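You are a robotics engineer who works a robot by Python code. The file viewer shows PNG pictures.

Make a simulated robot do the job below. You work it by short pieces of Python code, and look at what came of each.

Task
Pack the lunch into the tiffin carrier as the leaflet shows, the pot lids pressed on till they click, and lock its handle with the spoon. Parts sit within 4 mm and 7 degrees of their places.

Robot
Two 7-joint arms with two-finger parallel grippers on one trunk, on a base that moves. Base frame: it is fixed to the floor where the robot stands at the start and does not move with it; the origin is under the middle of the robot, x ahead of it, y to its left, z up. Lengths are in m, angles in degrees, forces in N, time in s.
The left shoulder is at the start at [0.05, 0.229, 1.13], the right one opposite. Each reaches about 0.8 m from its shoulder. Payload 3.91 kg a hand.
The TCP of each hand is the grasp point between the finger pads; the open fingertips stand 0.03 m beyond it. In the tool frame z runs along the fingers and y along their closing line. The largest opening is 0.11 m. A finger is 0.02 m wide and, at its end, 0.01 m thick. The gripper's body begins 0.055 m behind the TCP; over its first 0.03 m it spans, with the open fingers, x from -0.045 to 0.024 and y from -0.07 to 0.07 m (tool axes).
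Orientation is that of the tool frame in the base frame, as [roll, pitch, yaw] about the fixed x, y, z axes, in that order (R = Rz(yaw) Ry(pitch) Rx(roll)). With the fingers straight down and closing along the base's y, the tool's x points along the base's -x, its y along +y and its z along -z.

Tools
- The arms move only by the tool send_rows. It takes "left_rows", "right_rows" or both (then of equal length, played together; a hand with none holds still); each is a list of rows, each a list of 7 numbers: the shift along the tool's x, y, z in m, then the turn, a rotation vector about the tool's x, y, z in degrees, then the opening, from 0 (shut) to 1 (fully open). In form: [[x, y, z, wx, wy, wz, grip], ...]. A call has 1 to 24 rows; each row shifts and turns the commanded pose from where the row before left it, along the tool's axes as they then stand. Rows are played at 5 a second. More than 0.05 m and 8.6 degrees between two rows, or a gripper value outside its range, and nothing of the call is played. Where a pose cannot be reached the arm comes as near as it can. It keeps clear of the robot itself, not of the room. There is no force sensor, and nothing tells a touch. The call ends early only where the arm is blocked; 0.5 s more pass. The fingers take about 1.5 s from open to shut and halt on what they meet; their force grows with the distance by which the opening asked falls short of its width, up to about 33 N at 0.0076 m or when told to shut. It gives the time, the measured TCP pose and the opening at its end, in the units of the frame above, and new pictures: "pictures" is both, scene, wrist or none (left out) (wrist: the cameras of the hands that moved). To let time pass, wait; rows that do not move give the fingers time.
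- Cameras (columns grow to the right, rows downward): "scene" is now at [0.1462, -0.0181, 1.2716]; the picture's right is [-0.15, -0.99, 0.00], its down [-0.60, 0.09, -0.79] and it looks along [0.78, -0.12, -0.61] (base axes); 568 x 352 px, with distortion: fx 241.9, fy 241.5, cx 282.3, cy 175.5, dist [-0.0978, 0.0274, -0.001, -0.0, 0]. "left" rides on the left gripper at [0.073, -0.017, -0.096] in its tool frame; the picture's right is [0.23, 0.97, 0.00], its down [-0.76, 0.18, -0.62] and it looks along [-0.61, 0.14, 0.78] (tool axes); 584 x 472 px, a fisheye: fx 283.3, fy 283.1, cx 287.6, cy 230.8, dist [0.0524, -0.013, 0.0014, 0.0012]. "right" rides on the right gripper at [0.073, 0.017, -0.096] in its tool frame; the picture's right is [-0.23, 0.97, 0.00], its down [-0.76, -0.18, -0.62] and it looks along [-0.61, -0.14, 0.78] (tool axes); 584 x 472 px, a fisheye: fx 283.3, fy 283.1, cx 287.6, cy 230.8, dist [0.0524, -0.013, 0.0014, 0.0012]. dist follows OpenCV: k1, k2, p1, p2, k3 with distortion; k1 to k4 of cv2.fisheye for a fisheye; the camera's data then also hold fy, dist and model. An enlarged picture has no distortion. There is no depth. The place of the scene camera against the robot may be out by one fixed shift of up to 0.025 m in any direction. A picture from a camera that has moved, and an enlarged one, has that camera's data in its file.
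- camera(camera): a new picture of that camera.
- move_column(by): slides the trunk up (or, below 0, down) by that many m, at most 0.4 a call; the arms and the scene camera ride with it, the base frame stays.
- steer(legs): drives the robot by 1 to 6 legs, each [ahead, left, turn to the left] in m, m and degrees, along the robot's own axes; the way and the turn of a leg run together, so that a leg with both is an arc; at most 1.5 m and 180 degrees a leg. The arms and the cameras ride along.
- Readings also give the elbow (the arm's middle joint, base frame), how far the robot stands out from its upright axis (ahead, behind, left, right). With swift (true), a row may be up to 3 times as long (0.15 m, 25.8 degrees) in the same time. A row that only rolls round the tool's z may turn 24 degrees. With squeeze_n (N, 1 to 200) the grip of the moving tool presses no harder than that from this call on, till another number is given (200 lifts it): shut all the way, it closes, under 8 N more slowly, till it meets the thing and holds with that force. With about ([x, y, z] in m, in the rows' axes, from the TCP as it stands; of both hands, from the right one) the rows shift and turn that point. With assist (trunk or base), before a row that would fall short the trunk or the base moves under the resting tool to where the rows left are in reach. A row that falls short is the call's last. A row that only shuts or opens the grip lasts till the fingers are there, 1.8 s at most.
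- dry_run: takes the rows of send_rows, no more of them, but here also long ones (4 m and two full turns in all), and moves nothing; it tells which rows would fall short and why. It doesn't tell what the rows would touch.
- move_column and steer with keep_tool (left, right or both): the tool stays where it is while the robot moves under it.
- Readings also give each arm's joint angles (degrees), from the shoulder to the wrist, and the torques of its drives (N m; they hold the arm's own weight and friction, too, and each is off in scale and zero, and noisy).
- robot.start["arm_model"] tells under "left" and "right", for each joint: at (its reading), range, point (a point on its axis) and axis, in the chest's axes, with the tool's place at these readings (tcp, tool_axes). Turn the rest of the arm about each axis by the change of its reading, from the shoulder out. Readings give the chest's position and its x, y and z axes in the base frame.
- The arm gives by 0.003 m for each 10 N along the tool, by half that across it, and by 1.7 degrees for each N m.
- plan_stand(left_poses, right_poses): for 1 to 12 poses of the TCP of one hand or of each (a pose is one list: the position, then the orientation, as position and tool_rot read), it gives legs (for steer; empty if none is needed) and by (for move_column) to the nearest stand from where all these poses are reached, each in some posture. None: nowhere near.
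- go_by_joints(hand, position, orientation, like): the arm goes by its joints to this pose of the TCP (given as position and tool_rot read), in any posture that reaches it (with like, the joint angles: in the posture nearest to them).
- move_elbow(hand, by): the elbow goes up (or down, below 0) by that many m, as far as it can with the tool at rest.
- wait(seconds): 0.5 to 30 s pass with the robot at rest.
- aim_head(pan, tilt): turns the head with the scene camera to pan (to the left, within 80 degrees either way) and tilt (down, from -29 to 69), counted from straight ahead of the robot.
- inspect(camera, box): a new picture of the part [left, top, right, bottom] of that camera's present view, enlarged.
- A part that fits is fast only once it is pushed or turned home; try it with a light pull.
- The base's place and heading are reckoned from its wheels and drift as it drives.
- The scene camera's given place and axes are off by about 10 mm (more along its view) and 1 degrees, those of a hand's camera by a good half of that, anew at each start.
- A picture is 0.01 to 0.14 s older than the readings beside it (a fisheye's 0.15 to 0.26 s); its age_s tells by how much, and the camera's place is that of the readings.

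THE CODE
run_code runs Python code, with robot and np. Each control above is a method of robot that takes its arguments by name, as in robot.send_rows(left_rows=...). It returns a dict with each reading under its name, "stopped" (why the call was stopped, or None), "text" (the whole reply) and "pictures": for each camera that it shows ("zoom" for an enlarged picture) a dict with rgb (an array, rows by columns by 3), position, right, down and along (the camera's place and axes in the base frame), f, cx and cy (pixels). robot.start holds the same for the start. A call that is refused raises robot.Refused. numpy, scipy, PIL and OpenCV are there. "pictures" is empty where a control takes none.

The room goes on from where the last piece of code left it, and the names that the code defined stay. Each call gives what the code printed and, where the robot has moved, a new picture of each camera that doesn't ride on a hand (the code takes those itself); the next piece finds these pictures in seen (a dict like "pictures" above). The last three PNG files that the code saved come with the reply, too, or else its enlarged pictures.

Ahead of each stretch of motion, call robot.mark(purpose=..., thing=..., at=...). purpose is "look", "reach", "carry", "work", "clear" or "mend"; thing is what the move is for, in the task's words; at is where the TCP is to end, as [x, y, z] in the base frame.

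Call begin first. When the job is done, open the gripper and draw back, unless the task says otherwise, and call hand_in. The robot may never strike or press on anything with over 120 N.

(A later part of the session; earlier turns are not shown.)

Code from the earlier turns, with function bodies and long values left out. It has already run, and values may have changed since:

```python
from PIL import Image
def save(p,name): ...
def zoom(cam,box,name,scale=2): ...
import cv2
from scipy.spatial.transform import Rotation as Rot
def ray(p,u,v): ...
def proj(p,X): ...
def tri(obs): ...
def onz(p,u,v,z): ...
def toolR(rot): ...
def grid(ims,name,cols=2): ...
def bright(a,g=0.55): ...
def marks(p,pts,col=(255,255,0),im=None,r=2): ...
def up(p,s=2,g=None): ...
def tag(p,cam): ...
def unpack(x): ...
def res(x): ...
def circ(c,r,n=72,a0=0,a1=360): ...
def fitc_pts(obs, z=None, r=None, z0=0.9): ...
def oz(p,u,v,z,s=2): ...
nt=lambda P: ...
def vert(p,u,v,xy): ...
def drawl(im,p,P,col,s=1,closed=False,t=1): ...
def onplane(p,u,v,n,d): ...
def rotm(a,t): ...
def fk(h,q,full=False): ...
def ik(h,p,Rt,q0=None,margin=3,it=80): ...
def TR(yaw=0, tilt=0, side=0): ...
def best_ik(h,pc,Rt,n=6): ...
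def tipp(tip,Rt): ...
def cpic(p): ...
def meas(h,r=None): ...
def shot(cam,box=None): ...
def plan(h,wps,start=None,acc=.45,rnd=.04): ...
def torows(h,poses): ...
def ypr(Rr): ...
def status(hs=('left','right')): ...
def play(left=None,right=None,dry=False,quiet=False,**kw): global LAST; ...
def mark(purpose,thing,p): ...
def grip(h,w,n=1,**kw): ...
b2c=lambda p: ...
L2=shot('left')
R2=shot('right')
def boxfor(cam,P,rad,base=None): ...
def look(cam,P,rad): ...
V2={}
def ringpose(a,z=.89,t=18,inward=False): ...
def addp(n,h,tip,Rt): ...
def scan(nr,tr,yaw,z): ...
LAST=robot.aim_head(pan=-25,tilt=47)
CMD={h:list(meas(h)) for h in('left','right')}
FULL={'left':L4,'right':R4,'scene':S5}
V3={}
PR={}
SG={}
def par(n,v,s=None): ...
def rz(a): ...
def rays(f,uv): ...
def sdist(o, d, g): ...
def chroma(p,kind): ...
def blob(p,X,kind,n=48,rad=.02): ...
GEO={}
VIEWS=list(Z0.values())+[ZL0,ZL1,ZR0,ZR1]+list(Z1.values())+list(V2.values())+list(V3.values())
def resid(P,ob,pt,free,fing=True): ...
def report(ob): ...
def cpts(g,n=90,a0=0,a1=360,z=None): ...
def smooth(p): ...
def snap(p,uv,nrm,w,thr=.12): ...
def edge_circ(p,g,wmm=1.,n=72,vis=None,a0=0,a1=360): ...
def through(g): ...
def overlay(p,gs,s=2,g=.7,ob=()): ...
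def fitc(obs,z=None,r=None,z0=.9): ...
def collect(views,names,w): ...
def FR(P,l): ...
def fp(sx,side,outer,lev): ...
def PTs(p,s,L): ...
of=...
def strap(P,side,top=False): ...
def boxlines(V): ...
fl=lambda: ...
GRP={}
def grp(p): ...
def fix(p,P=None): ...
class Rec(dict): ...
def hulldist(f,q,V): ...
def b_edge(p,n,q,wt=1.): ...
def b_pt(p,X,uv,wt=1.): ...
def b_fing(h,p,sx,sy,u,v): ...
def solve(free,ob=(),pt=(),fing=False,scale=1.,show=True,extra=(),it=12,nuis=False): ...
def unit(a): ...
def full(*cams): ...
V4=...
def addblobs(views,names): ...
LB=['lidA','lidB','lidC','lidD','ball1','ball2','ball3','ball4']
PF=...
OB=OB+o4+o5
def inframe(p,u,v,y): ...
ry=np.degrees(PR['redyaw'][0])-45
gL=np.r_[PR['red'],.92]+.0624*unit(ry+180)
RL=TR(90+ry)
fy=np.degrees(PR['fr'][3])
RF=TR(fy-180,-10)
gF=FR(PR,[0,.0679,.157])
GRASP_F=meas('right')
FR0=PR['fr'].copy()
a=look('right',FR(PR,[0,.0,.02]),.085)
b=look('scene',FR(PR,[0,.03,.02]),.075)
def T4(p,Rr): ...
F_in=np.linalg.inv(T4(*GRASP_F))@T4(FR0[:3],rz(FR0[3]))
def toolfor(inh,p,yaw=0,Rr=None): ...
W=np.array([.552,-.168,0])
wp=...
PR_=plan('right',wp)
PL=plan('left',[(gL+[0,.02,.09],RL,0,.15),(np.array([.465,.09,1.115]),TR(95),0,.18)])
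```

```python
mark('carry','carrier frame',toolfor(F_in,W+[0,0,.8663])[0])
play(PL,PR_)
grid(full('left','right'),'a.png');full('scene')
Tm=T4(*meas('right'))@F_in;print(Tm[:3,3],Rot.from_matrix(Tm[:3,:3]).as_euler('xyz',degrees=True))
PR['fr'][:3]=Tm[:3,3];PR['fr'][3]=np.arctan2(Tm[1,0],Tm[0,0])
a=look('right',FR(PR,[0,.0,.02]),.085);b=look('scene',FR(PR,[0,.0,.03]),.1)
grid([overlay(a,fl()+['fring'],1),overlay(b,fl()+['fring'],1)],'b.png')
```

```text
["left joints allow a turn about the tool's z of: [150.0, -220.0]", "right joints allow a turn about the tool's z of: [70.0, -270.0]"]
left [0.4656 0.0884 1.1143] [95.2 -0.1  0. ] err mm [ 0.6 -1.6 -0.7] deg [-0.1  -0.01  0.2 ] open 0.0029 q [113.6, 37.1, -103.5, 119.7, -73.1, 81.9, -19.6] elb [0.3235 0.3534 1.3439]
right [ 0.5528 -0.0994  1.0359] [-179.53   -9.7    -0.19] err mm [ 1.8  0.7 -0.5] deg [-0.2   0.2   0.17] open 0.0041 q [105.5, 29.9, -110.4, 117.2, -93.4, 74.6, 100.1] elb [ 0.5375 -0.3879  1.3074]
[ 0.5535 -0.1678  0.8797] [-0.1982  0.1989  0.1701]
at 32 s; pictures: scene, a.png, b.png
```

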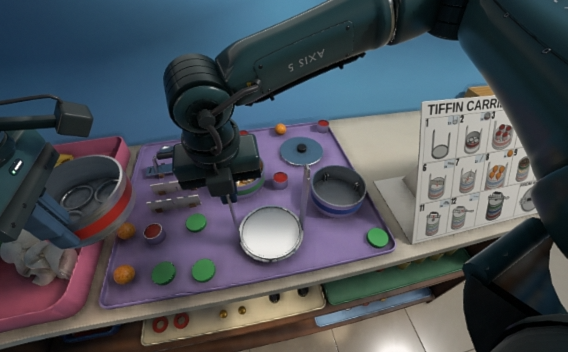

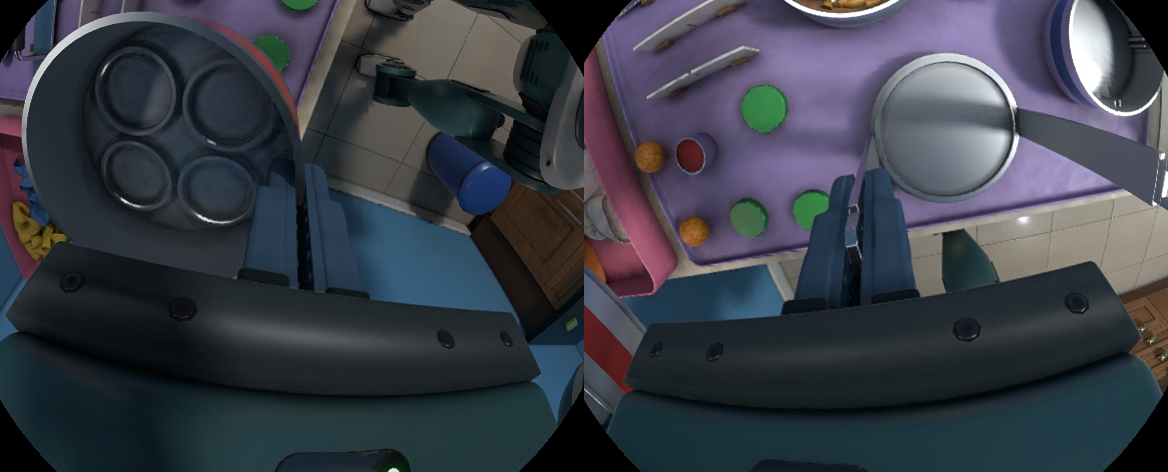

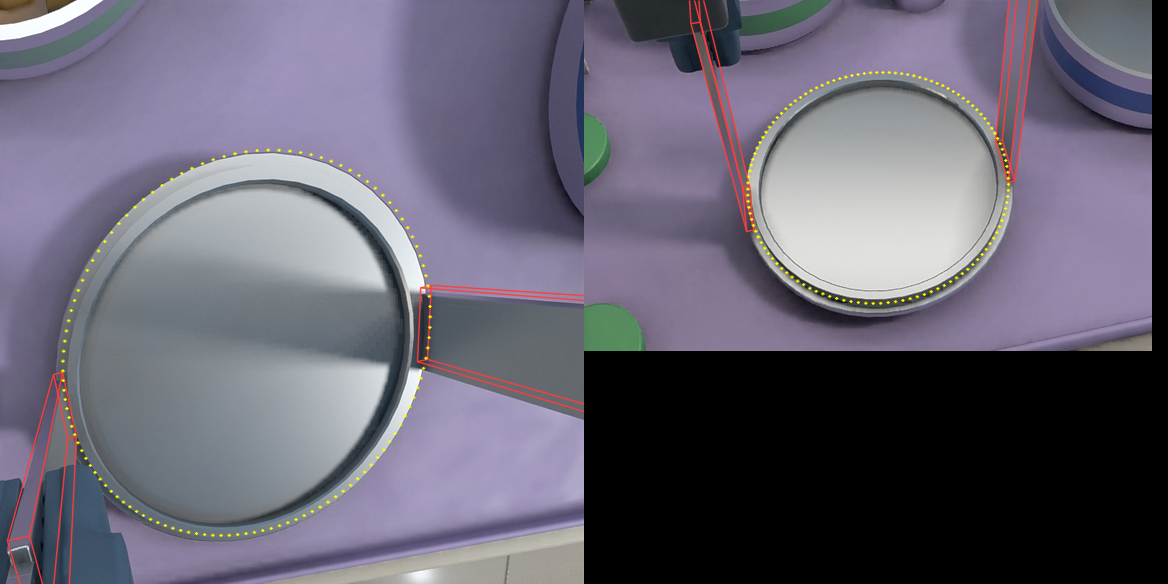

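```python
V5=dict(Rl=shot('right',[40,70,255,255]),Rl2=shot('right',[140,75,215,140]),Rl3=shot('right',[45,125,145,185]),Rl4=shot('right',[88,185,250,252]),Rblue=shot('right',[455,0,584,125]),Rdiv=shot('right',[40,0,185,110]))
LT=shot('left',[15,5,310,255]);LT2=shot('left',[85,35,285,232])
mark('carry','carrier frame',toolfor(F_in,W+[0,0,.8663])[0])
play(right=plan('right',[(*toolfor(F_in,W+[0,0,.8655]),0,.025)]))
print(LAST['right_joint torques'])
def boxpts(x0,x1,y0,y1,z0,z1,s=.003):
    g=np.stack(np.meshgrid(*[np.linspace(a,b,max(2,int(abs(b-a)/s)+1)) for a,b in((x0,x1),(y0,y1),(z0,z1))],indexing='ij'),-1);m=np.ones(g.shape[:3],bool);m[1:-1,1:-1,1:-1]=False;return g[m]
def cylpts(r,z0,z1): return np.vstack([circ([0,0,z],r,60) for z in np.arange(z0,z1+1e-6,.004)])
def hand(h,w):
    sy=1 if h=='right' else -1
    body=np.vstack([boxpts(-.024,.024,-.056,.056,-.105,-.055),boxpts(-.045,-.024,-.019,.019,-.098,-.06),cylpts(.035,-.118,-.105),cylpts(.039,-.138,-.118),cylpts(.045,-.235,-.145),boxpts(.066,.102,sy*.002,sy*.036,-.13,-.094),boxpts(.035,.07,sy*.002,sy*.02,-.132,-.112)])
    fin=np.vstack([boxpts(-a,a,s*w/2,s*(w/2+t),z0,z1,.002) for s in(1,-1) for a,t,z0,z1 in((.0105,.0105,.002,.03),(.0125,.017,-.042,.002),(.0125,.019,-.055,-.042))])
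    return body,fin
def d_upr(X):
    L=(X-PR['fr'][:3])@rz(PR['fr'][3]);q=np.stack([np.abs(L[:,0])-np.where(L[:,2]>.166,.010,.013),np.abs(np.abs(L[:,1])-.068)-.002,L[:,2]-.183],1)
    return (np.linalg.norm(np.maximum(q,0),axis=1)+np.minimum(q.max(1),0)).min()
def d_cyl(X,c,r,ztop):
    q=np.stack([np.hypot(*(X[:,:2]-np.array(c)[:2]).T)-r,X[:,2]-ztop],1);return (np.linalg.norm(np.maximum(q,0),axis=1)+np.minimum(q.max(1),0)).min()
def d_wall(X,c,ztop):
    q=np.stack([np.abs(np.hypot(*(X[:,:2]-np.array(c)[:2]).T)-.0626)-.0016,X[:,2]-ztop],1);return (np.linalg.norm(np.maximum(q,0),axis=1)+np.minimum(q.max(1),0)).min()
PR['fr'][:]=[.552,-.168,.8663,0]
def ringtest(h,a,t,dy,w,ztip,rn,zn,ro=0,inward=False):
    Rt=TR(a+dy,t) if inward else TR(a-180+dy,-t);c=W+.035*unit(a);p=tipp(c+ro*unit(a+dy)+[0,0,ztip],Rt);b,f=hand(h,w);out=[]
    for dz in np.arange(0,.08,.005):
        B_=b@Rt.T+p+[0,0,dz];F_=f@Rt.T+p+[0,0,dz]
        out.append([d_upr(B_),d_upr(F_),d_wall(F_,W,.921),min(d_cyl(F_,W+.035*unit(a+s),rn,zn) for s in(90,-90))])
    return np.round(1e3*np.min(out,0),1)
for h,a in(('right',45),('right',315),('right',135),('left',225)):
    for t in(15,18,21):
        print(h,a,t,[ringtest(h,a,t,dy,.044,.891,.019,.904,ro=.002) for dy in(-7,0,7)])
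```

```text
["right joints allow a turn about the tool's z of: [70.0, -270.0]"]
right [ 0.5503 -0.0989  1.0235] [-179.53   -9.8    -0.19] err mm [-0.6  1.2  1.6] deg [-0.2   0.1   0.17] open 0.0041 q [104.2, 29.7, -111.3, 117.3, -95.4, 73.7, 101.0] elb [ 0.5396 -0.3856  1.2989]
[11.03, 0.65, 4.3, -0.61, -0.33, 0.27, 0.05]
right 45 15 [array([-2. ,  6.3,  1. ,  0.5]), array([-0.4,  8.8,  3.7,  3.7]), array([ 6.1, 11.7,  1. ,  0.5])]
right 45 18 [array([-2. ,  7.3,  1.5, -0. ]), array([3.9, 9.8, 3.9, 2.8]), array([ 5.4, 11.8,  1.5, -0. ])]
right 45 21 [array([ 1.7,  8.3,  1.7, -0.7]), array([3.6, 9.9, 4. , 1.9]), array([-0.8, 11.9,  1.7, -0.7])]
right 315 15 [array([ 3.7, 11.7,  1. ,  0.5]), array([-0.4,  8.8,  3.7,  3.7]), array([-2. ,  6.3,  1. ,  0.5])]
right 315 18 [array([-0.9, 11.8,  1.5, -0. ]), array([3.8, 9.8, 3.9, 2.8]), array([-2. ,  7.3,  1.5, -0. ])]
right 315 21 [array([-0.8, 11.9,  1.7, -0.7]), array([2. , 9.9, 4. , 1.9]), array([ 1.7,  8.3,  1.7, -0.7])]
right 135 15 [array([ 3.7, 11.7,  1. ,  0.5]), array([-0.4,  8.8,  3.7,  3.7]), array([-2. ,  6.3,  1. ,  0.5])]
right 135 18 [array([-0.9, 11.8,  1.5, -0. ]), array([3.8, 9.8, 3.9, 2.8]), array([-2. ,  7.3,  1.5, -0. ])]
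right 135 21 [array([-0.8, 11.9,  1.7, -0.7]), array([2. , 9.9, 4. , 1.9]), array([ 1.7,  8.3,  1.7, -0.7])]
left 225 15 [array([-2. ,  6.3,  1. ,  0.5]), array([-0.4,  8.8,  3.7,  3.7]), array([ 3.7, 11.7,  1. ,  0.5])]
left 225 18 [array([-2. ,  7.3,  1.5, -0. ]), array([3.8, 9.8, 3.9, 2.8]), array([-0.9, 11.8,  1.5, -0. ])]
left 225 21 [array([ 1.7,  8.3,  1.7, -0.7]), array([2. , 9.9, 4. , 1.9]), array([-0.8, 11.9,  1.7, -0.7])]
at 33 s; pictures: scene, 155_zoom.png, 156_zoom.png, 157_zoom.png
```

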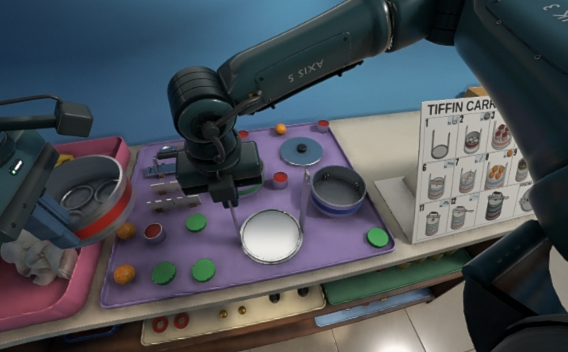

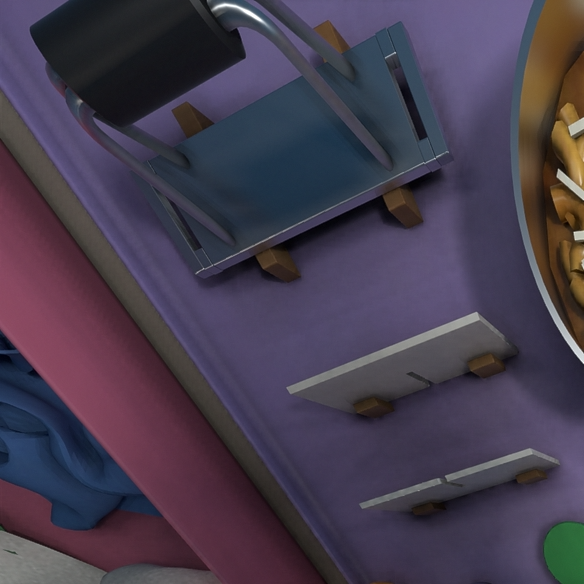

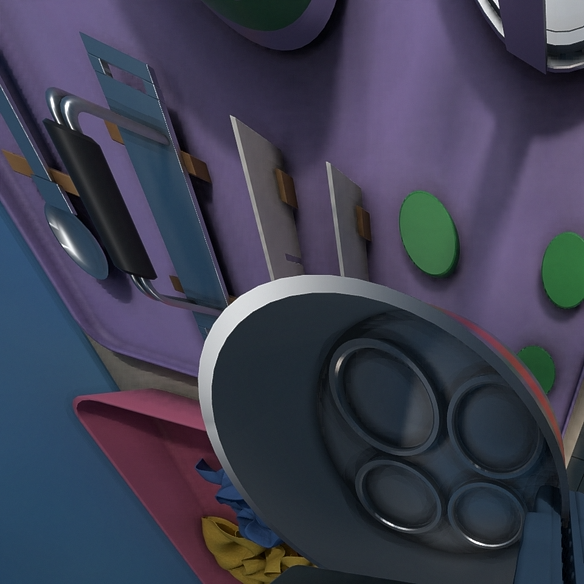

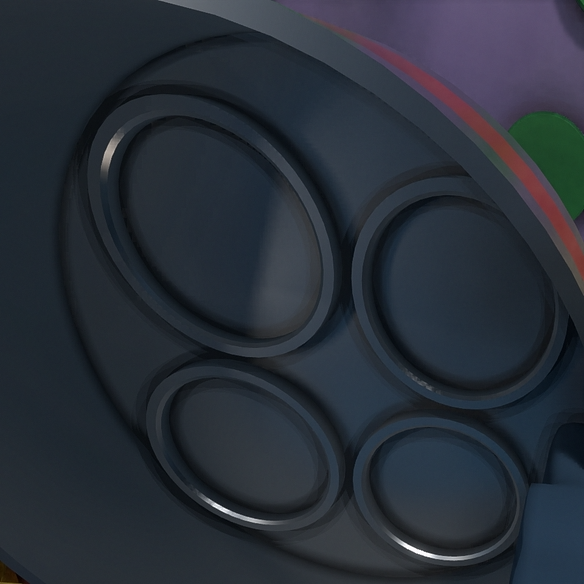

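```python
def camT(p):
    u,_,vt=np.linalg.svd(np.stack([p['right'],p['down'],p['along']],1));return T4(p['position'],u@vt)
MNT={}
for h in('left','right'):
    Ts=[np.linalg.inv(T4(*p['tool']))@camT(p) for p in list(V2.values())+list(V3.values())+list(V4.values())+list(V5.values())+[L2,R2,LT,FULL['left'],FULL['right']] if p['cam']==h and 'tool' in p]
    MNT[h]=T4(np.mean([t[:3,3] for t in Ts],0),Rot.from_matrix([t[:3,:3] for t in Ts]).mean().as_matrix());print(MNT[h],np.std([t[:3,3] for t in Ts],0))
def toolT(p): return camT(p)@np.linalg.inv(MNT[p['cam']])
def poseT(v): return T4(v[:3],cv2.Rodrigues(np.array(v[3:6]))[0])
def vec(Tm): return np.r_[Tm[:3,3],Rot.from_matrix(Tm[:3,:3]).as_rotvec()]
TH=.0515   # tin height
def tin_geo(Tf,rings=False):
    g={'o':lambda P:(lambda T:('c',[0,0],TH,TH,.0642,(T[:3,:3],T[:3,3])))(Tf(P)),'i':lambda P:(lambda T:('c',[0,0],TH,TH,.0611,(T[:3,:3],T[:3,3])))(Tf(P))}
    if rings:
        for k in range(4): g['r%d'%k]=lambda P,k=k:(lambda T:('c',.0349*unit(45+90*k)[:2],TH-.0409,TH-.0409,.0229,(T[:3,:3],T[:3,3])))(Tf(P))
    return g
def thru(g):
    def vis(f,X):
        Q,t0=g[5];o=Q.T@(f['position']-t0);X=(X-t0)@Q;Y=X+(o-X)*((g[3]-X[:,2])/(o[2]-X[:,2]))[:,None];return np.hypot(*Y[:,:2].T)<g[4]-.0015
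    return vis
def nofing(p,w):
    # test: is a point hidden by this hand's own fingers or body
    Tt=toolT(p);b,fg_=hand(p['cam'],w);f=fix(p);m=np.zeros(p['rgb'].shape[:2],np.uint8)
    parts=[fg_[(fg_[:,1]*s>0)&(fg_[:,2]>z0)&(fg_[:,2]<z1)] for s in(1,-1) for z0,z1 in((.001,1),(-1,.0021))]+[boxpts(-.024,.024,-.056,.056,-.06,-.055,.01)]
    for X in parts:
        X=X@Tt[:3,:3].T+Tt[:3,3];X=X[(X-f['position'])@f['along']>.005];cv2.fillConvexPoly(m,cv2.convexHull(np.clip(proj(f,X),-2e4,2e4).astype(np.int32)),1)
    return cv2.dilate(m,np.ones((13,13),np.uint8))
def masked(p,q):
    if p['cam']=='scene' or not len(q): return q
    if 'fm' not in p: p['fm']=nofing(p,p['open'])
    return q[p['fm'][q[:,1].astype(int),q[:,0].astype(int)]==0]
def tin_obs(views,G,w,skip=None):
    ob=[]
    for p in views:
        for k,fn in G.items():
            q=masked(p,edge_circ(p,fn(PR),w,vis=thru(G['i'](PR)) if k[0]=='r' else None))
            if len(q)>12: ob.append((p,fn,q))
    return ob
def fit_tin(name,views,Tf,rings,ws=(2,1.2,.7),nuis=False):
    G=tin_geo(Tf,rings)
    for w in ws: ob=tin_obs(views,G,w);solve([name],ob,show=(w==ws[-1]),it=5,nuis=nuis)
    return G,ob
RED_in=np.linalg.inv(T4(gL+[.0004,-.0009,-.0017],RL))@T4(np.r_[PR['red'],.9179-TH],rz(PR['redyaw'][0]-np.pi/4))
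par('held',np.zeros(6),[.003]*3+[.03]*3)
TT=toolT(LT)
G,ob=fit_tin('held',[LT,LT2],lambda P:TT@RED_in@poseT(P['held']),True)
print(np.degrees(PR['held'][3:]))
grid([overlay(p,[g(PR) for g in G.values()],1,ob=ob) for p in(LT,LT2)],'a.png')
```

```text
[[ 0.2275 -0.7617 -0.6067  0.0731]
 [ 0.9738  0.1785  0.141  -0.0172]
 [ 0.0009 -0.6228  0.7824 -0.0955]
 [ 0.      0.      0.      1.    ]] [0.0006 0.0003 0.0007]
[[-0.2264 -0.7611 -0.6078  0.0719]
 [ 0.974  -0.177  -0.1412  0.0165]
 [-0.0001 -0.624   0.7814 -0.0948]
 [ 0.      0.      0.      1.    ]] [0.001  0.0005 0.0006]
held [ 0.0002  0.0004 -0.0009 -0.0067 -0.0144 -0.0057] +- [0.1 0.1 0.1 1.4 1.4 1. ]
res med 0.87 p90 1.97
[-0.382  -0.8234 -0.3278]
at 33 s; pictures: a.png
```

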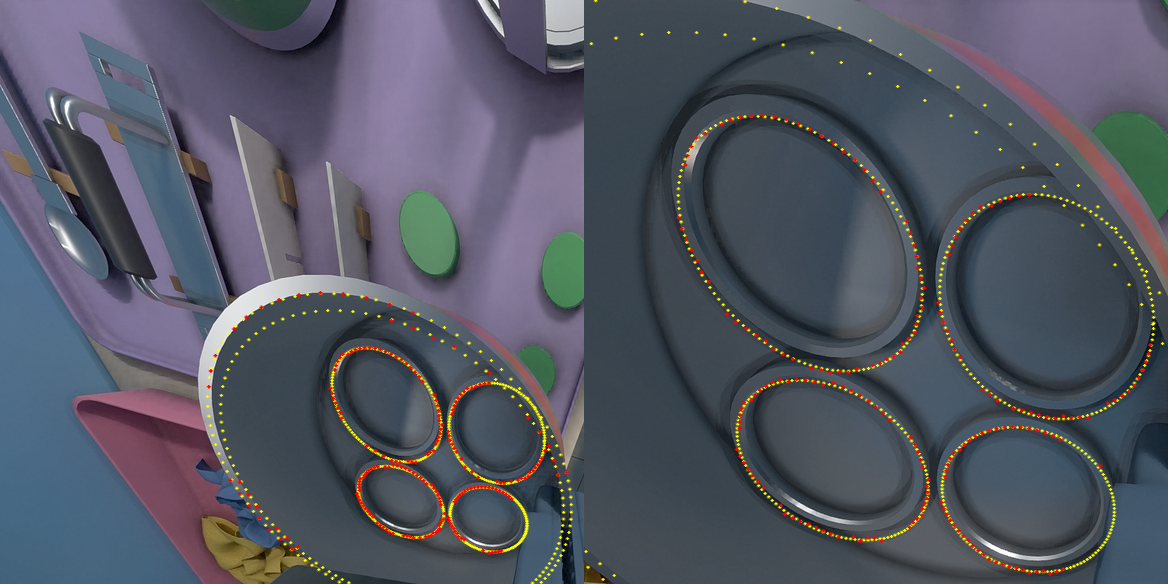

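```python
r=robot.camera(camera='left');print([k for k in r.keys()]);print(r.get('left_position'),LAST['left_position'])
G=tin_geo(lambda P:TT@RED_in@poseT(P['held']),True)
def nearest(p,G,uv):
    q=np.array(uv,float);return min(G,key=lambda k:np.abs(sdist(*rays(fix(p),q),G[k](PR))[0]).mean())
seed=[(LT,[(198,370),(320,275),(520,355),(240,297),(420,295)])]+[(LT2,x) for x in([(87,160),(175,93),(340,265),(260,357)],[(352,280),(460,175),(470,408)],[(147,420),(210,365),(345,470),(265,530)],[(352,470),(425,420),(450,565)])]
ob=[(p,G[nearest(p,G,uv)],np.array(uv,float)) for p,uv in seed];solve(['held'],ob,scale=10)
G,ob=fit_tin('held',[LT,LT2],lambda P:TT@RED_in@poseT(P['held']),True,ws=(.8,.5))
print(np.degrees(PR['held'][3:]))
grid([overlay(p,[g(PR) for g in G.values()],1,ob=ob) for p in(LT,LT2)],'a.png')
o6=addblobs(V5.values(),LB)+collect(V5.values(),['blue','blueI','pot1'],1.2)
report(o6)
```

```text
['stopped', 'text', 'taken', 'pictures']
None [0.4541, 0.1387, 1.1139]
held [-0.     -0.0029  0.      0.0022 -0.036  -0.0181] +- [0.1 0.1 0.2 2.7 3.7 2.1]
res med 1.85 p90 7.63
held [-0.     -0.003  -0.0001  0.0022 -0.0286 -0.0199] +- [0.1 0.  0.1 1.6 1.5 1. ]
res med 0.82 p90 2.44
[ 0.1248 -1.6368 -1.1399]
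r 2 lidA med -0.72 mad 1.64 | r 2 lidB med -1.26 mad 1.26 | r 2 lidC med -0.44 mad 1.89 | r 2 ball1 med -0.01 mad 2.16 | r 2 ball2 med 0.12 mad 2.30 | r 2 lidC med -0.37 mad 1.96 | r 2 ball2 med 0.04 mad 2.39 | r 2 lidA med -0.15 mad 1.72 | r 2 lidB med -1.30 mad 1.30 | r 2 ball1 med -0.05 mad 2.15 | r 2 pot1 med -0.32 mad 0.51 | r 2 pot1 med -0.00 mad 0.40 | r 2 pot1 med -0.01 mad 0.50 | r 2 blue med -0.05 mad 0.52 | r 2 blueI med 0.16 mad 0.49 |
at 33 s; pictures: a.png
```

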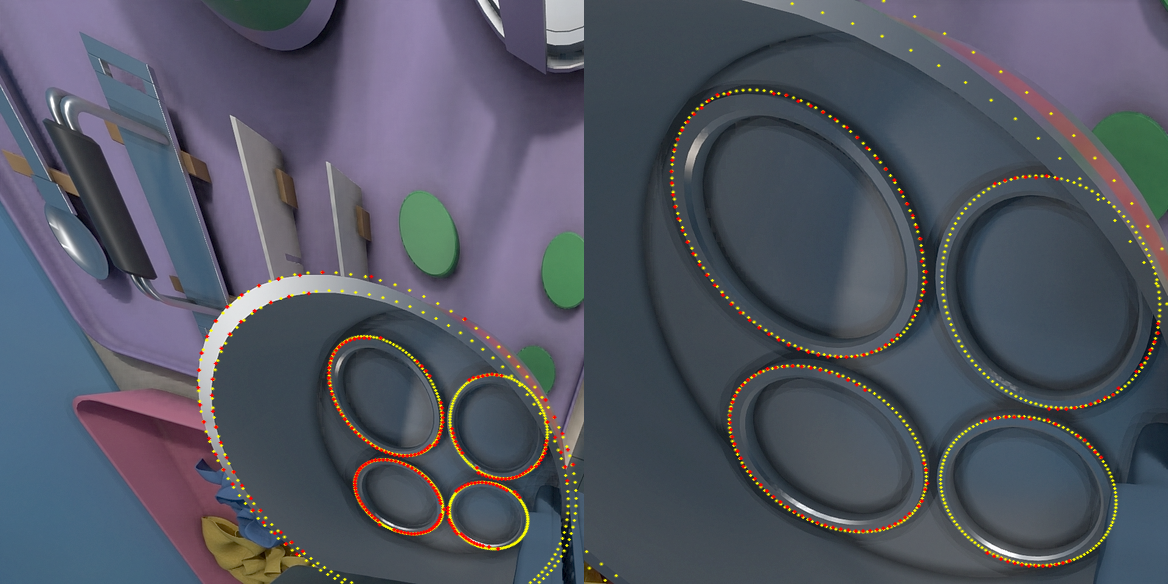

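```python
print(r['taken'],r['text'])
o6=addblobs(V5.values(),LB)
SG['held']=(np.zeros(6),np.array([.02]*3+[.2]*3))
for w in(3,1):
    ob=[(p,G[nearest(p,G,uv)],np.array(uv,float)) for p,uv in seed] if w==3 else tin_obs([LT,LT2],G,1.)
    solve(['held'],ob,scale=w*3)
rs=solve(None,OB+of+o6+ob,PF,fing=True,it=8,show=['cleft','cright','zt','held','fg','lidA','lidC','ball2','blue']);report(o6)
for k,v in GRP.items(): print(v,np.round(PR[v][:3]*1e3,1),np.round(np.degrees(PR[v][3:]),2))
grid([overlay(p,[g(PR) for g in G.values()],1,ob=ob) for p in(LT,LT2)]+[overlay(V5[k],['blue','blueI','pot1','lidA','lidB','lidC'],1) for k in('Rl','Rblue')],'a.png')
```

```text
taken
held [-0.0001 -0.0029  0.0001  0.0009 -0.0339 -0.0179] +- [0.1 0.1 0.2 2.7 3.8 2.1]
res med 1.87 p90 7.57
held [ 0.0001 -0.003  -0.0003  0.0023 -0.0363 -0.0213] +- [0.  0.  0.1 1.3 1.2 0.9]
res med 1.04 p90 2.66
cleft [-0.0026  0.0023  0.0105 -0.0089 -0.0037 -0.0096] +- [0.2 0.6 1.  0.8 0.9 1. ]
cright [ 0.0039  0.0003  0.0083  0.0029 -0.0031  0.0024] +- [0.3 0.6 1.  0.8 0.9 1. ]
fg [-0.0004  0.0002 -0.0002] +- [0.2 0.4 0.9]
zt [0.8642] +- [1.2]
lidA [0.5042 0.0571] +- [0.5 0.5]
lidC [ 0.6118 -0.0046] +- [0.4 0.5]
ball2 [0.6104 0.1471] +- [0.5 0.6]
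blue [ 0.6211 -0.3416] +- [0.4 0.3]
held [-0.0001 -0.0028 -0.0014 -0.0014 -0.0306 -0.0192] +- [0.6 0.7 1.2 2.4 2.2 2.1]
res med 0.12 p90 0.66
r 2 lidA med -0.20 mad 0.21 | r 2 lidB med -0.19 mad 0.50 | r 2 lidC med 0.03 mad 0.09 | r 2 ball1 med -0.14 mad 0.18 | r 2 ball2 med 0.10 mad 0.13 | r 2 lidC med 0.03 mad 0.16 | r 2 ball2 med 0.04 mad 0.07 | r 2 lidA med 0.00 mad 0.14 | r 2 lidB med -0.23 mad 0.41 | r 2 ball1 med -0.09 mad 0.10 | 
g0s [-0.6 -0.1  0.1] [-0.01 -0.01  0.01]
g1l [-0.  -0.3 -0.3] [ 0.05 -0.    0.01]
g2r [-0.2  0.1  0.9] [-0.03 -0.06  0.02]
g3l [ 0.6 -0.1 -0.5] [-0.02 -0.01 -0.04]
g4l [-0.5  0.3  0.1] [-0.07  0.05  0.01]
g5r [ 0.4 -0.3  1.1] [-0.    0.13  0.06]
g6s [ 0.5 -0.4  1.2] [0.   0.02 0.01]
g7l [0.3 0.2 0.1] [-0.04 -0.01  0.02]
g8r [-0.1 -0.1  0.2] [0.   0.16 0.01]
g9s [ 0.7  1.4 -0.8] [-0.03  0.03  0.01]
g10r [-0.   0.2  0.3] [-0.04 -0.06  0.06]
g11s [-0.5 -0.9  0. ] [ 0.05 -0.03 -0.01]
g12l [-0.1  0.   0.9] [ 0.06 -0.01 -0.03]
g13r [0.5 0.2 0.2] [0.11 0.02 0.01]
g14r [0. 0. 0.] [0. 0. 0.]
g15s [0. 0. 0.] [0. 0. 0.]
g16r [-0.   0.1 -2.7] [-0.04 -0.15 -0.17]
g17l [-0.  0.  0.] [-0.  0. -0.]
at 33 s; pictures: a.png
```

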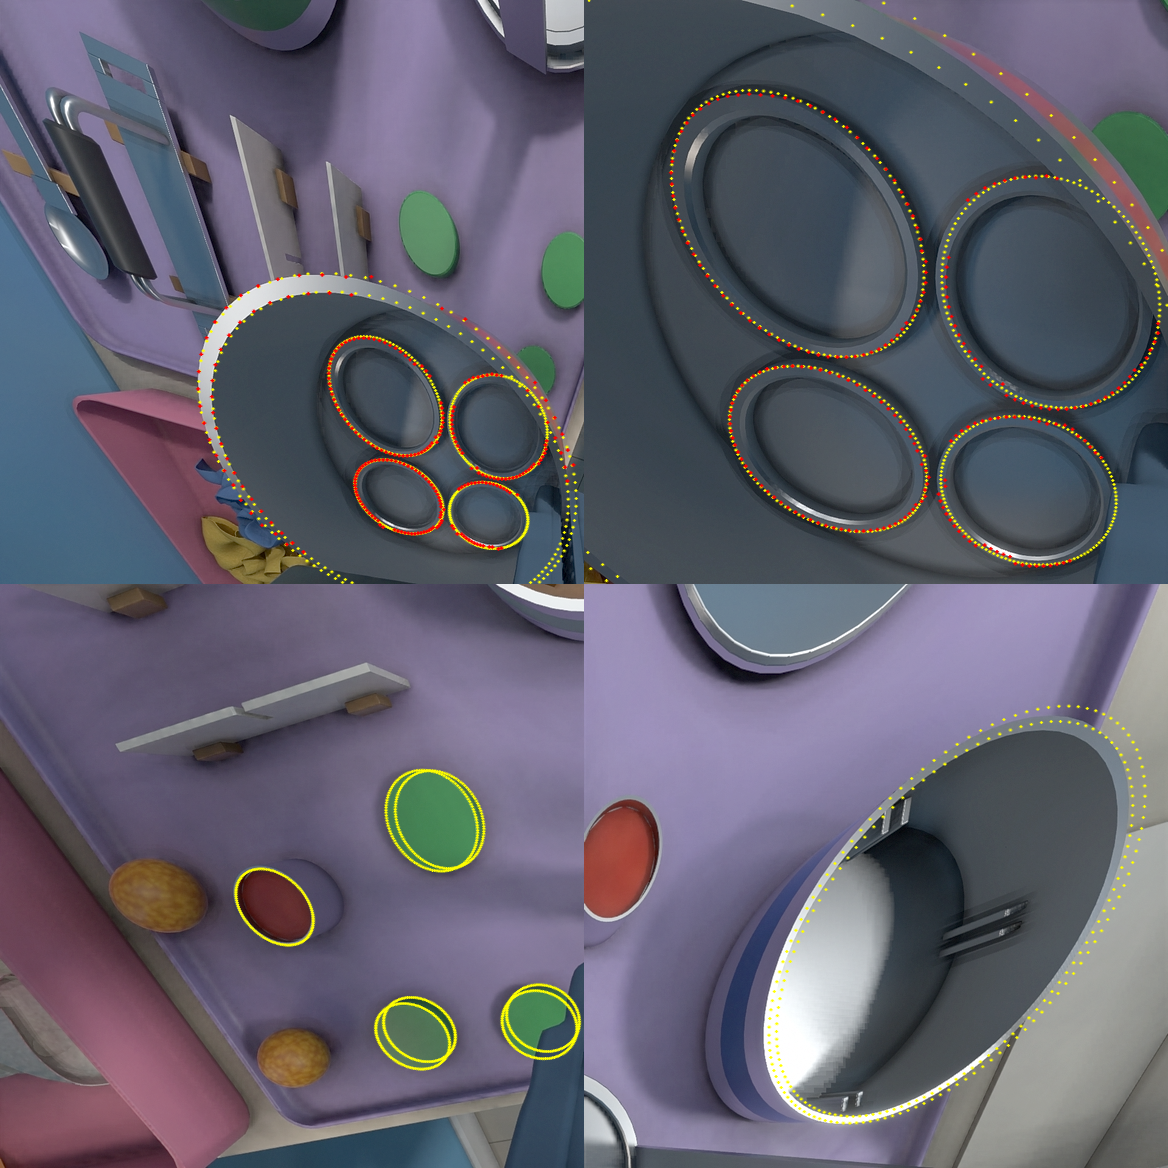

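```python
Image.fromarray(up(LT['rgb'][250:,180:],2.8,.6)).save('a.png');Image.fromarray(up(V5['Rblue'],2,.7)).save('b.png')
```

```text
at 33 s; pictures: a.png, b.png
```

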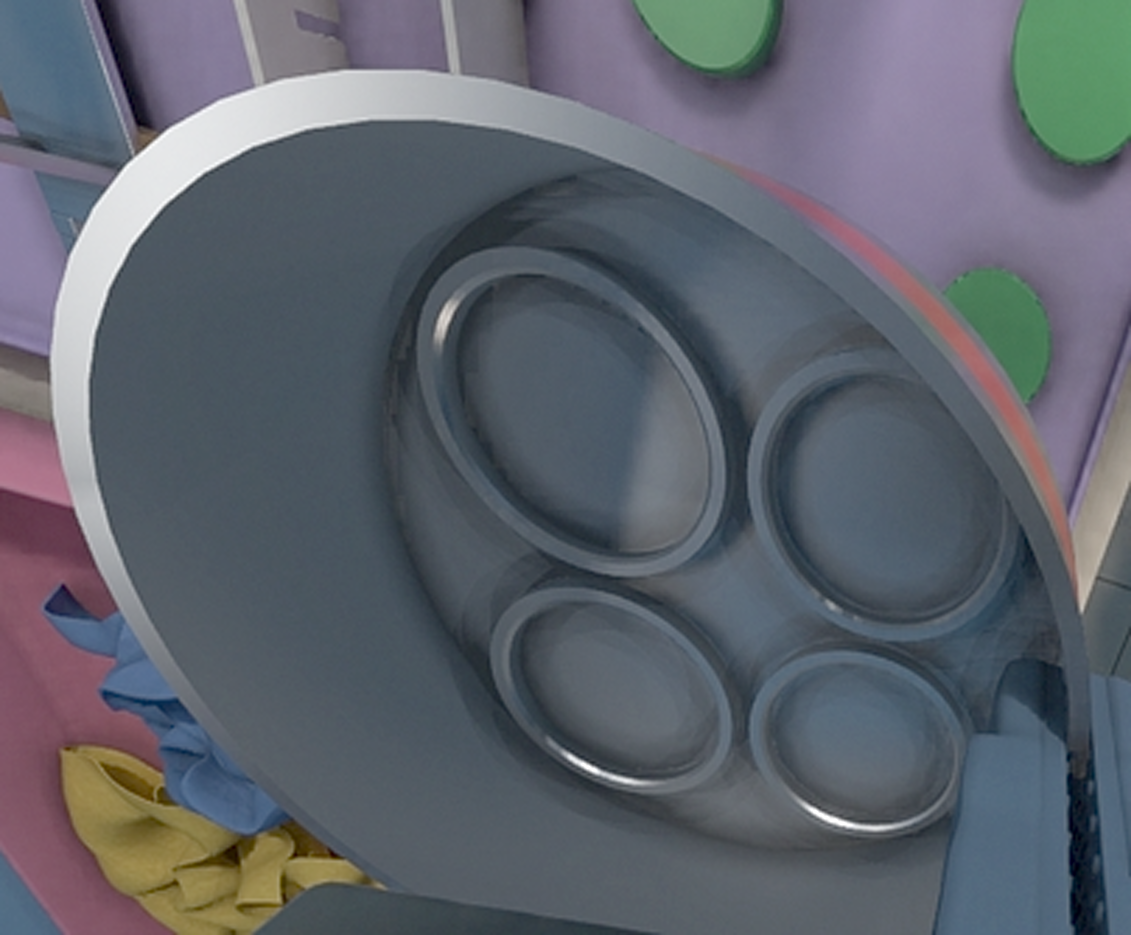

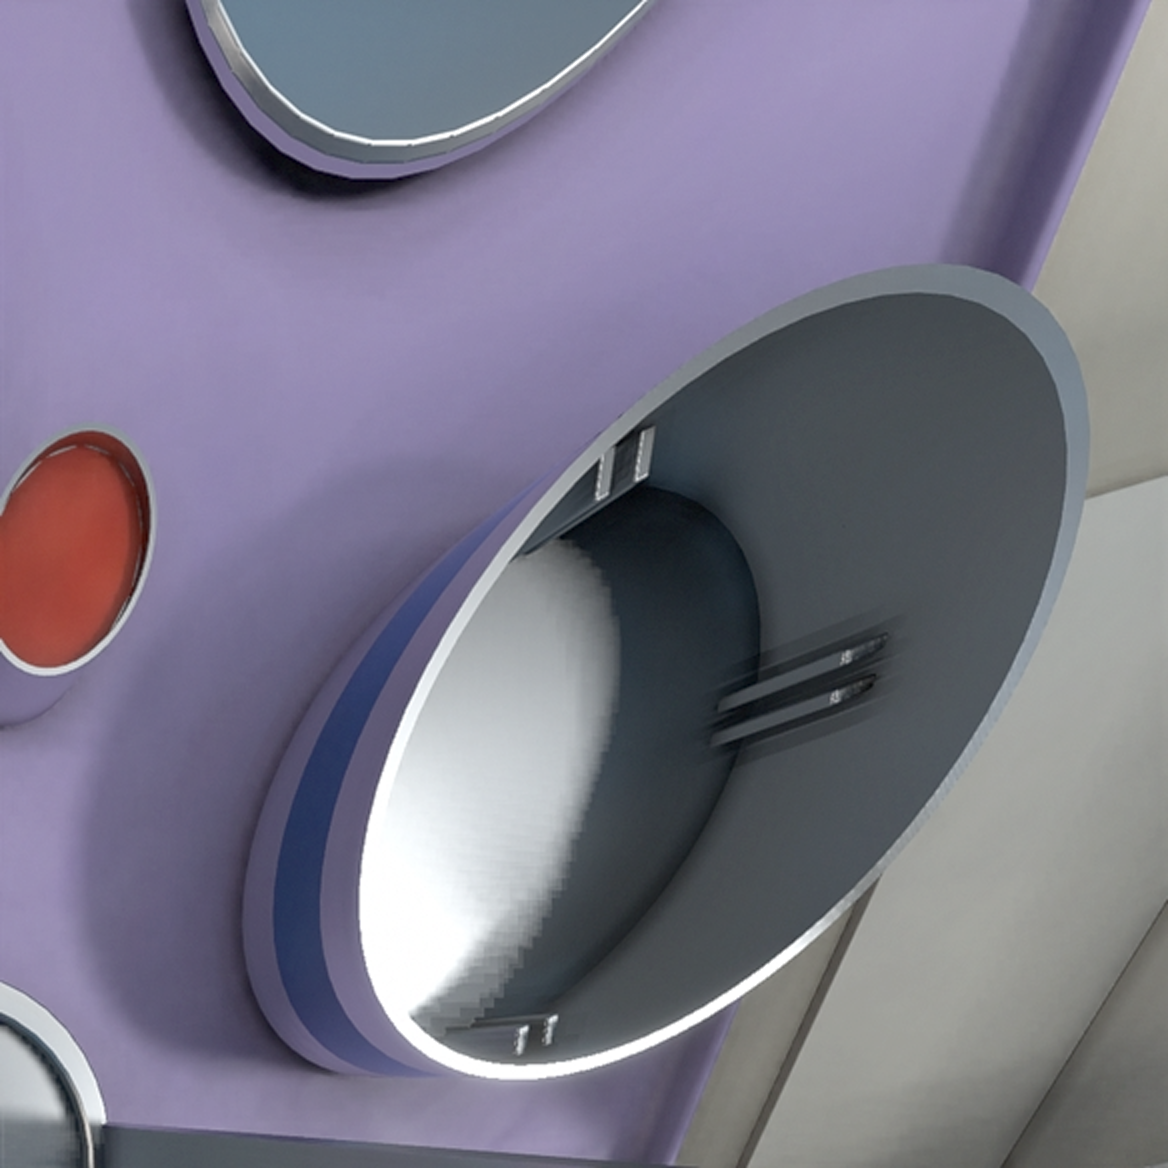

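```python
cv=lambda L:np.array([(u/2.8+180,v/2.8+250) for u,v in L])
G=tin_geo(lambda P:TT@RED_in@poseT(P['held']),True)
ob=[(LT,G['o'],cv([(50,380),(390,69),(170,128),(110,600)])),(LT,G['i'],cv([(90,400),(410,119),(190,180),(700,203),(900,350),(1040,570)]))]+[(p,G[nearest(p,G,uv)],np.array(uv,float)) for p,uv in seed[1:]]
solve(['held'],ob,scale=10)
G,obh=fit_tin('held',[LT,LT2],lambda P:TT@RED_in@poseT(P['held']),True,ws=(.6,.4));print(np.degrees(PR['held'][3:]))
par('dzb',0,.005);par('dzg',0,.005)
for n,k in(('blue','dzb'),('green','dzg')):
    GEO[n]=lambda P,n=n,k=k:('c',P[n],P['tin'][0]+P[k][0],P['tin'][0]+P[k][0],P['tin'][1]);GEO[n+'I']=lambda P,n=n,k=k:('c',P[n],P['tin'][0]+P[k][0],P['tin'][0]+P[k][0],P['tin'][2])
sb=[(V5['Rblue'],'blue',np.array([(935,264),(1089,430),(520,1079),(360,880),(560,475)])/2,2),(V5['Rblue'],'blueI',np.array([(920,293),(1066,450),(520,1065),(374,890)])/2,2)]
OBn=[o for o in OB if o[1] not in('blue','blueI','green','greenI')]
rs=solve(None,OB+of+o6+sb,PF,fing=True,it=8,show=['cleft','cright','zt','blue','dzb','dzg'])
ALLV=VIEWS+list(V4.values())+list(V5.values())
for w in(1.2,.7):
    o7=collect(ALLV,['blue','blueI','green','greenI'],w)+collect(V5.values(),['pot1','pot2'],w)
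    rs=solve(None,OBn+of+o6+o7,PF,fing=True,it=6,show=['cleft','cright','zt','blue','dzb','dzg','tin','fg'])
for k,v in GRP.items(): print(v,np.round(PR[v][:3]*1e3,1),np.round(np.degrees(PR[v][3:]),2))
grid([overlay(p,[g(PR) for g in G.values()],1,ob=obh) for p in(LT,LT2)]+[overlay(p,['blue','blueI','pot2'],1) for p in(V3['Rblue'],V5['Rblue'])],'a.png')
```

```text
held [ 0.     -0.0026 -0.0013 -0.0129  0.0032 -0.013 ] +- [0.1 0.1 0.1 2.1 2.  2. ]
res med 1.18 p90 5.04
held [ 0.0009 -0.0021 -0.002  -0.0013 -0.0011 -0.0133] +- [0.  0.  0.1 1.  1.1 0.8]
res med 0.10 p90 0.29
[-0.0751 -0.0656 -0.7604]
cleft [-0.0026  0.0022  0.0105 -0.0089 -0.0036 -0.0097] +- [0.2 0.6 1.  0.8 0.9 1. ]
cright [ 0.0038  0.0005  0.008   0.0036 -0.0021  0.0027] +- [0.3 0.6 1.  0.7 0.9 1. ]
zt [0.8641] +- [1.2]
blue [ 0.6213 -0.3417] +- [0.4 0.3]
dzb [-0.0001] +- [0.1]
dzg [0.0001] +- [0.1]
res med 0.12 p90 0.56
cleft [-0.0026  0.0022  0.0106 -0.0089 -0.0035 -0.0097] +- [0.2 0.6 1.  0.8 0.9 1. ]
cright [ 0.0037  0.0004  0.008   0.0035 -0.002   0.0027] +- [0.3 0.6 1.  0.7 0.8 1. ]
fg [-0.0004  0.0003 -0.0001] +- [0.2 0.4 0.9]
zt [0.8641] +- [1.2]
tin [0.9158 0.0644 0.0613] +- [1.2 0.1 0.1]
blue [ 0.6213 -0.3416] +- [0.4 0.3]
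dzb [-0.0001] +- [0.1]
dzg [0.0001] +- [0.1]
res med 0.12 p90 0.56
cleft [-0.0026  0.0022  0.0106 -0.0089 -0.0035 -0.0098] +- [0.2 0.6 1.  0.8 0.9 1. ]
cright [ 0.0037  0.0004  0.0079  0.0034 -0.0019  0.0027] +- [0.3 0.6 1.  0.7 0.8 1. ]
fg [-0.0004  0.0003 -0.0001] +- [0.2 0.4 0.9]
zt [0.8641] +- [1.2]
tin [0.9158 0.0644 0.0613] +- [1.2 0.1 0.1]
blue [ 0.6213 -0.3416] +- [0.4 0.3]
dzb [-0.0001] +- [0.1]
dzg [0.0001] +- [0.1]
res med 0.12 p90 0.54
g0s [-0.7 -0.1  0.1] [-0.02 -0.    0.01]
g1l [ 0.  -0.3 -0.3] [0.05 0.02 0.02]
g2r [0.1 0.  1.4] [-0.05 -0.1  -0.  ]
g3l [ 0.6 -0.1 -0.5] [-0.03 -0.   -0.03]
g4l [-0.5  0.4  0.2] [-0.06  0.04  0.  ]
g5r [ 0.4 -0.5  1.4] [-0.03  0.09  0.04]
g6s [ 0.7 -0.4  1.2] [0.01 0.02 0.01]
g7l [0.3 0.1 0.1] [-0.04 -0.01  0.02]
g8r [ 0.  -0.2  0.5] [ 0.    0.12 -0.01]
g9s [ 0.7  1.4 -0.8] [-0.03  0.04  0.01]
g10r [-0.3  0.1  0. ] [-0.04 -0.06  0.05]
g11s [-0.5 -0.9  0. ] [ 0.05 -0.03 -0.01]
g12l [-0.1 -0.   0.9] [ 0.07 -0.03 -0.04]
g13r [ 0.5 -0.   0.1] [ 0.09 -0.01 -0.01]
g14r [0. 0. 0.] [0. 0. 0.]
g15s [0. 0. 0.] [0. 0. 0.]
g16r [-0.3  0.8 -3.6] [ 0.02 -0.02 -0.07]
g17l [-0.  0.  0.] [-0.  0. -0.]
at 33 s; pictures: a.png
```

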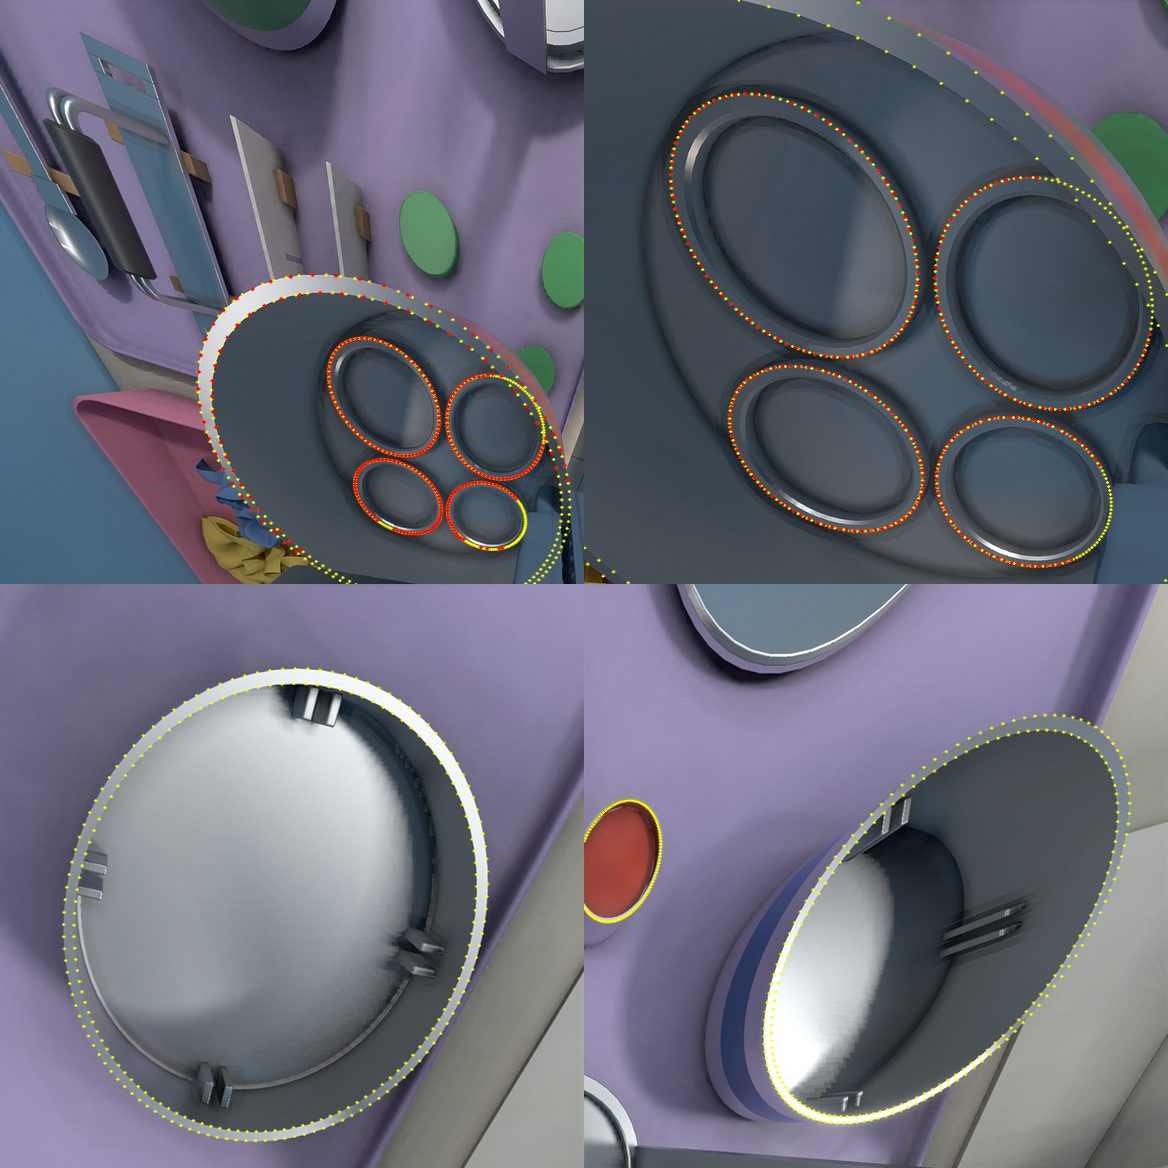

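```python
for h,sy in(('left',-1),('right',1)): MNT[h][:3,3]=[.073,sy*.017,-.096]
seen_=set()
for p in [L2,R2]+list(V2.values())+list(V3.values())+list(V4.values())+list(V5.values())+[LT]:
    if p['cam']=='scene' or grp(p) in seen_: continue
    seen_.add(p['g']);Tt=toolT(p);print(p['g'],Tt[:3,3],'pic-reading mm',np.round(1e3*(Tt[:3,3]-p['tool'][0]),1),'deg',np.round(np.degrees(Rot.from_matrix(Tt[:3,:3]@p['tool'][1].T).as_rotvec()),2),'fit shift world',np.round(1e3*camT(p)[:3,:3]@PR[p['g']][:3],1))
for i in range(3):
    a=shot('right');b=shot('left');c=shot('scene');print(toolT(a)[:3,3],toolT(b)[:3,3],c['position'])
print(meas('right')[0],CMD['right'][0],meas('left')[0],CMD['left'][0],LAST['chest position'])
```

```text
g18l [ 0.3552 -0.0825  1.0505] pic-reading mm [ 0.5  1.3 -1.9] deg [-0.06  0.05 -0.1 ] fit shift world [0. 0. 0.]
g19r [ 0.3657 -0.332   1.1707] pic-reading mm [-0.8  0.1 -1. ] deg [-0.02  0.04  0.05] fit shift world [0. 0. 0.]
g4l [ 0.5034 -0.1154  1.0502] pic-reading mm [-0.  -0.9 -0.6] deg [-0.09 -0.09  0.01] fit shift world [0.3 0.6 0.1]
g5r [ 0.532  -0.3632  1.1704] pic-reading mm [ 0.3  0.1 -0.3] deg [ 0.13 -0.04 -0.03] fit shift world [-0.4 -0.5 -1.4]
g7l [ 0.5012 -0.0625  1.0504] pic-reading mm [ 0.1  0.5 -1.4] deg [-0.04  0.01  0.02] fit shift world [-0.3 -0.   0. ]
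g8r [ 0.5975 -0.293   1.1693] pic-reading mm [-0.9  0.3 -2. ] deg [-0.02  0.04 -0.08] fit shift world [-0.1 -0.1 -0.6]
g12l [ 0.4766 -0.1743  0.9854] pic-reading mm [0.3 0.2 0.3] deg [0.08 0.03 0.02] fit shift world [-0.2  0.5 -0.7]
g13r [ 0.776  -0.548   1.0999] pic-reading mm [-0.2  1.  -0.9] deg [-0.04  0.03  0.09] fit shift world [-0.3 -0.4 -0.1]
g16r [ 0.5507 -0.0992  1.0339] pic-reading mm [-2.1  0.2 -2. ] deg [-0.02 -0.01 -0.03] fit shift world [ 1.  -0.   3.6]
g17l [0.4656 0.088  1.1145] pic-reading mm [-0.1 -0.5  0.2] deg [ 0.08  0.01 -0.04] fit shift world [-0.  0.  0.]
[ 0.5491 -0.0992  1.0219] [0.4662 0.0895 1.1142] [ 0.2726 -0.1199  1.3648]
[ 0.5491 -0.0992  1.0219] [0.4662 0.0895 1.1142] [ 0.2726 -0.1199  1.3648]
[ 0.5491 -0.0992  1.0219] [0.4662 0.0895 1.1142] [ 0.2726 -0.1199  1.3648]
[ 0.5503 -0.0989  1.0235] [ 0.5509 -0.1001  1.0219] [0.4663 0.0897 1.1139] [0.465 0.09  1.115] [0.1492, -0.0915, 1.2407]
at 33 s; pictures: none, as the robot has not moved
```

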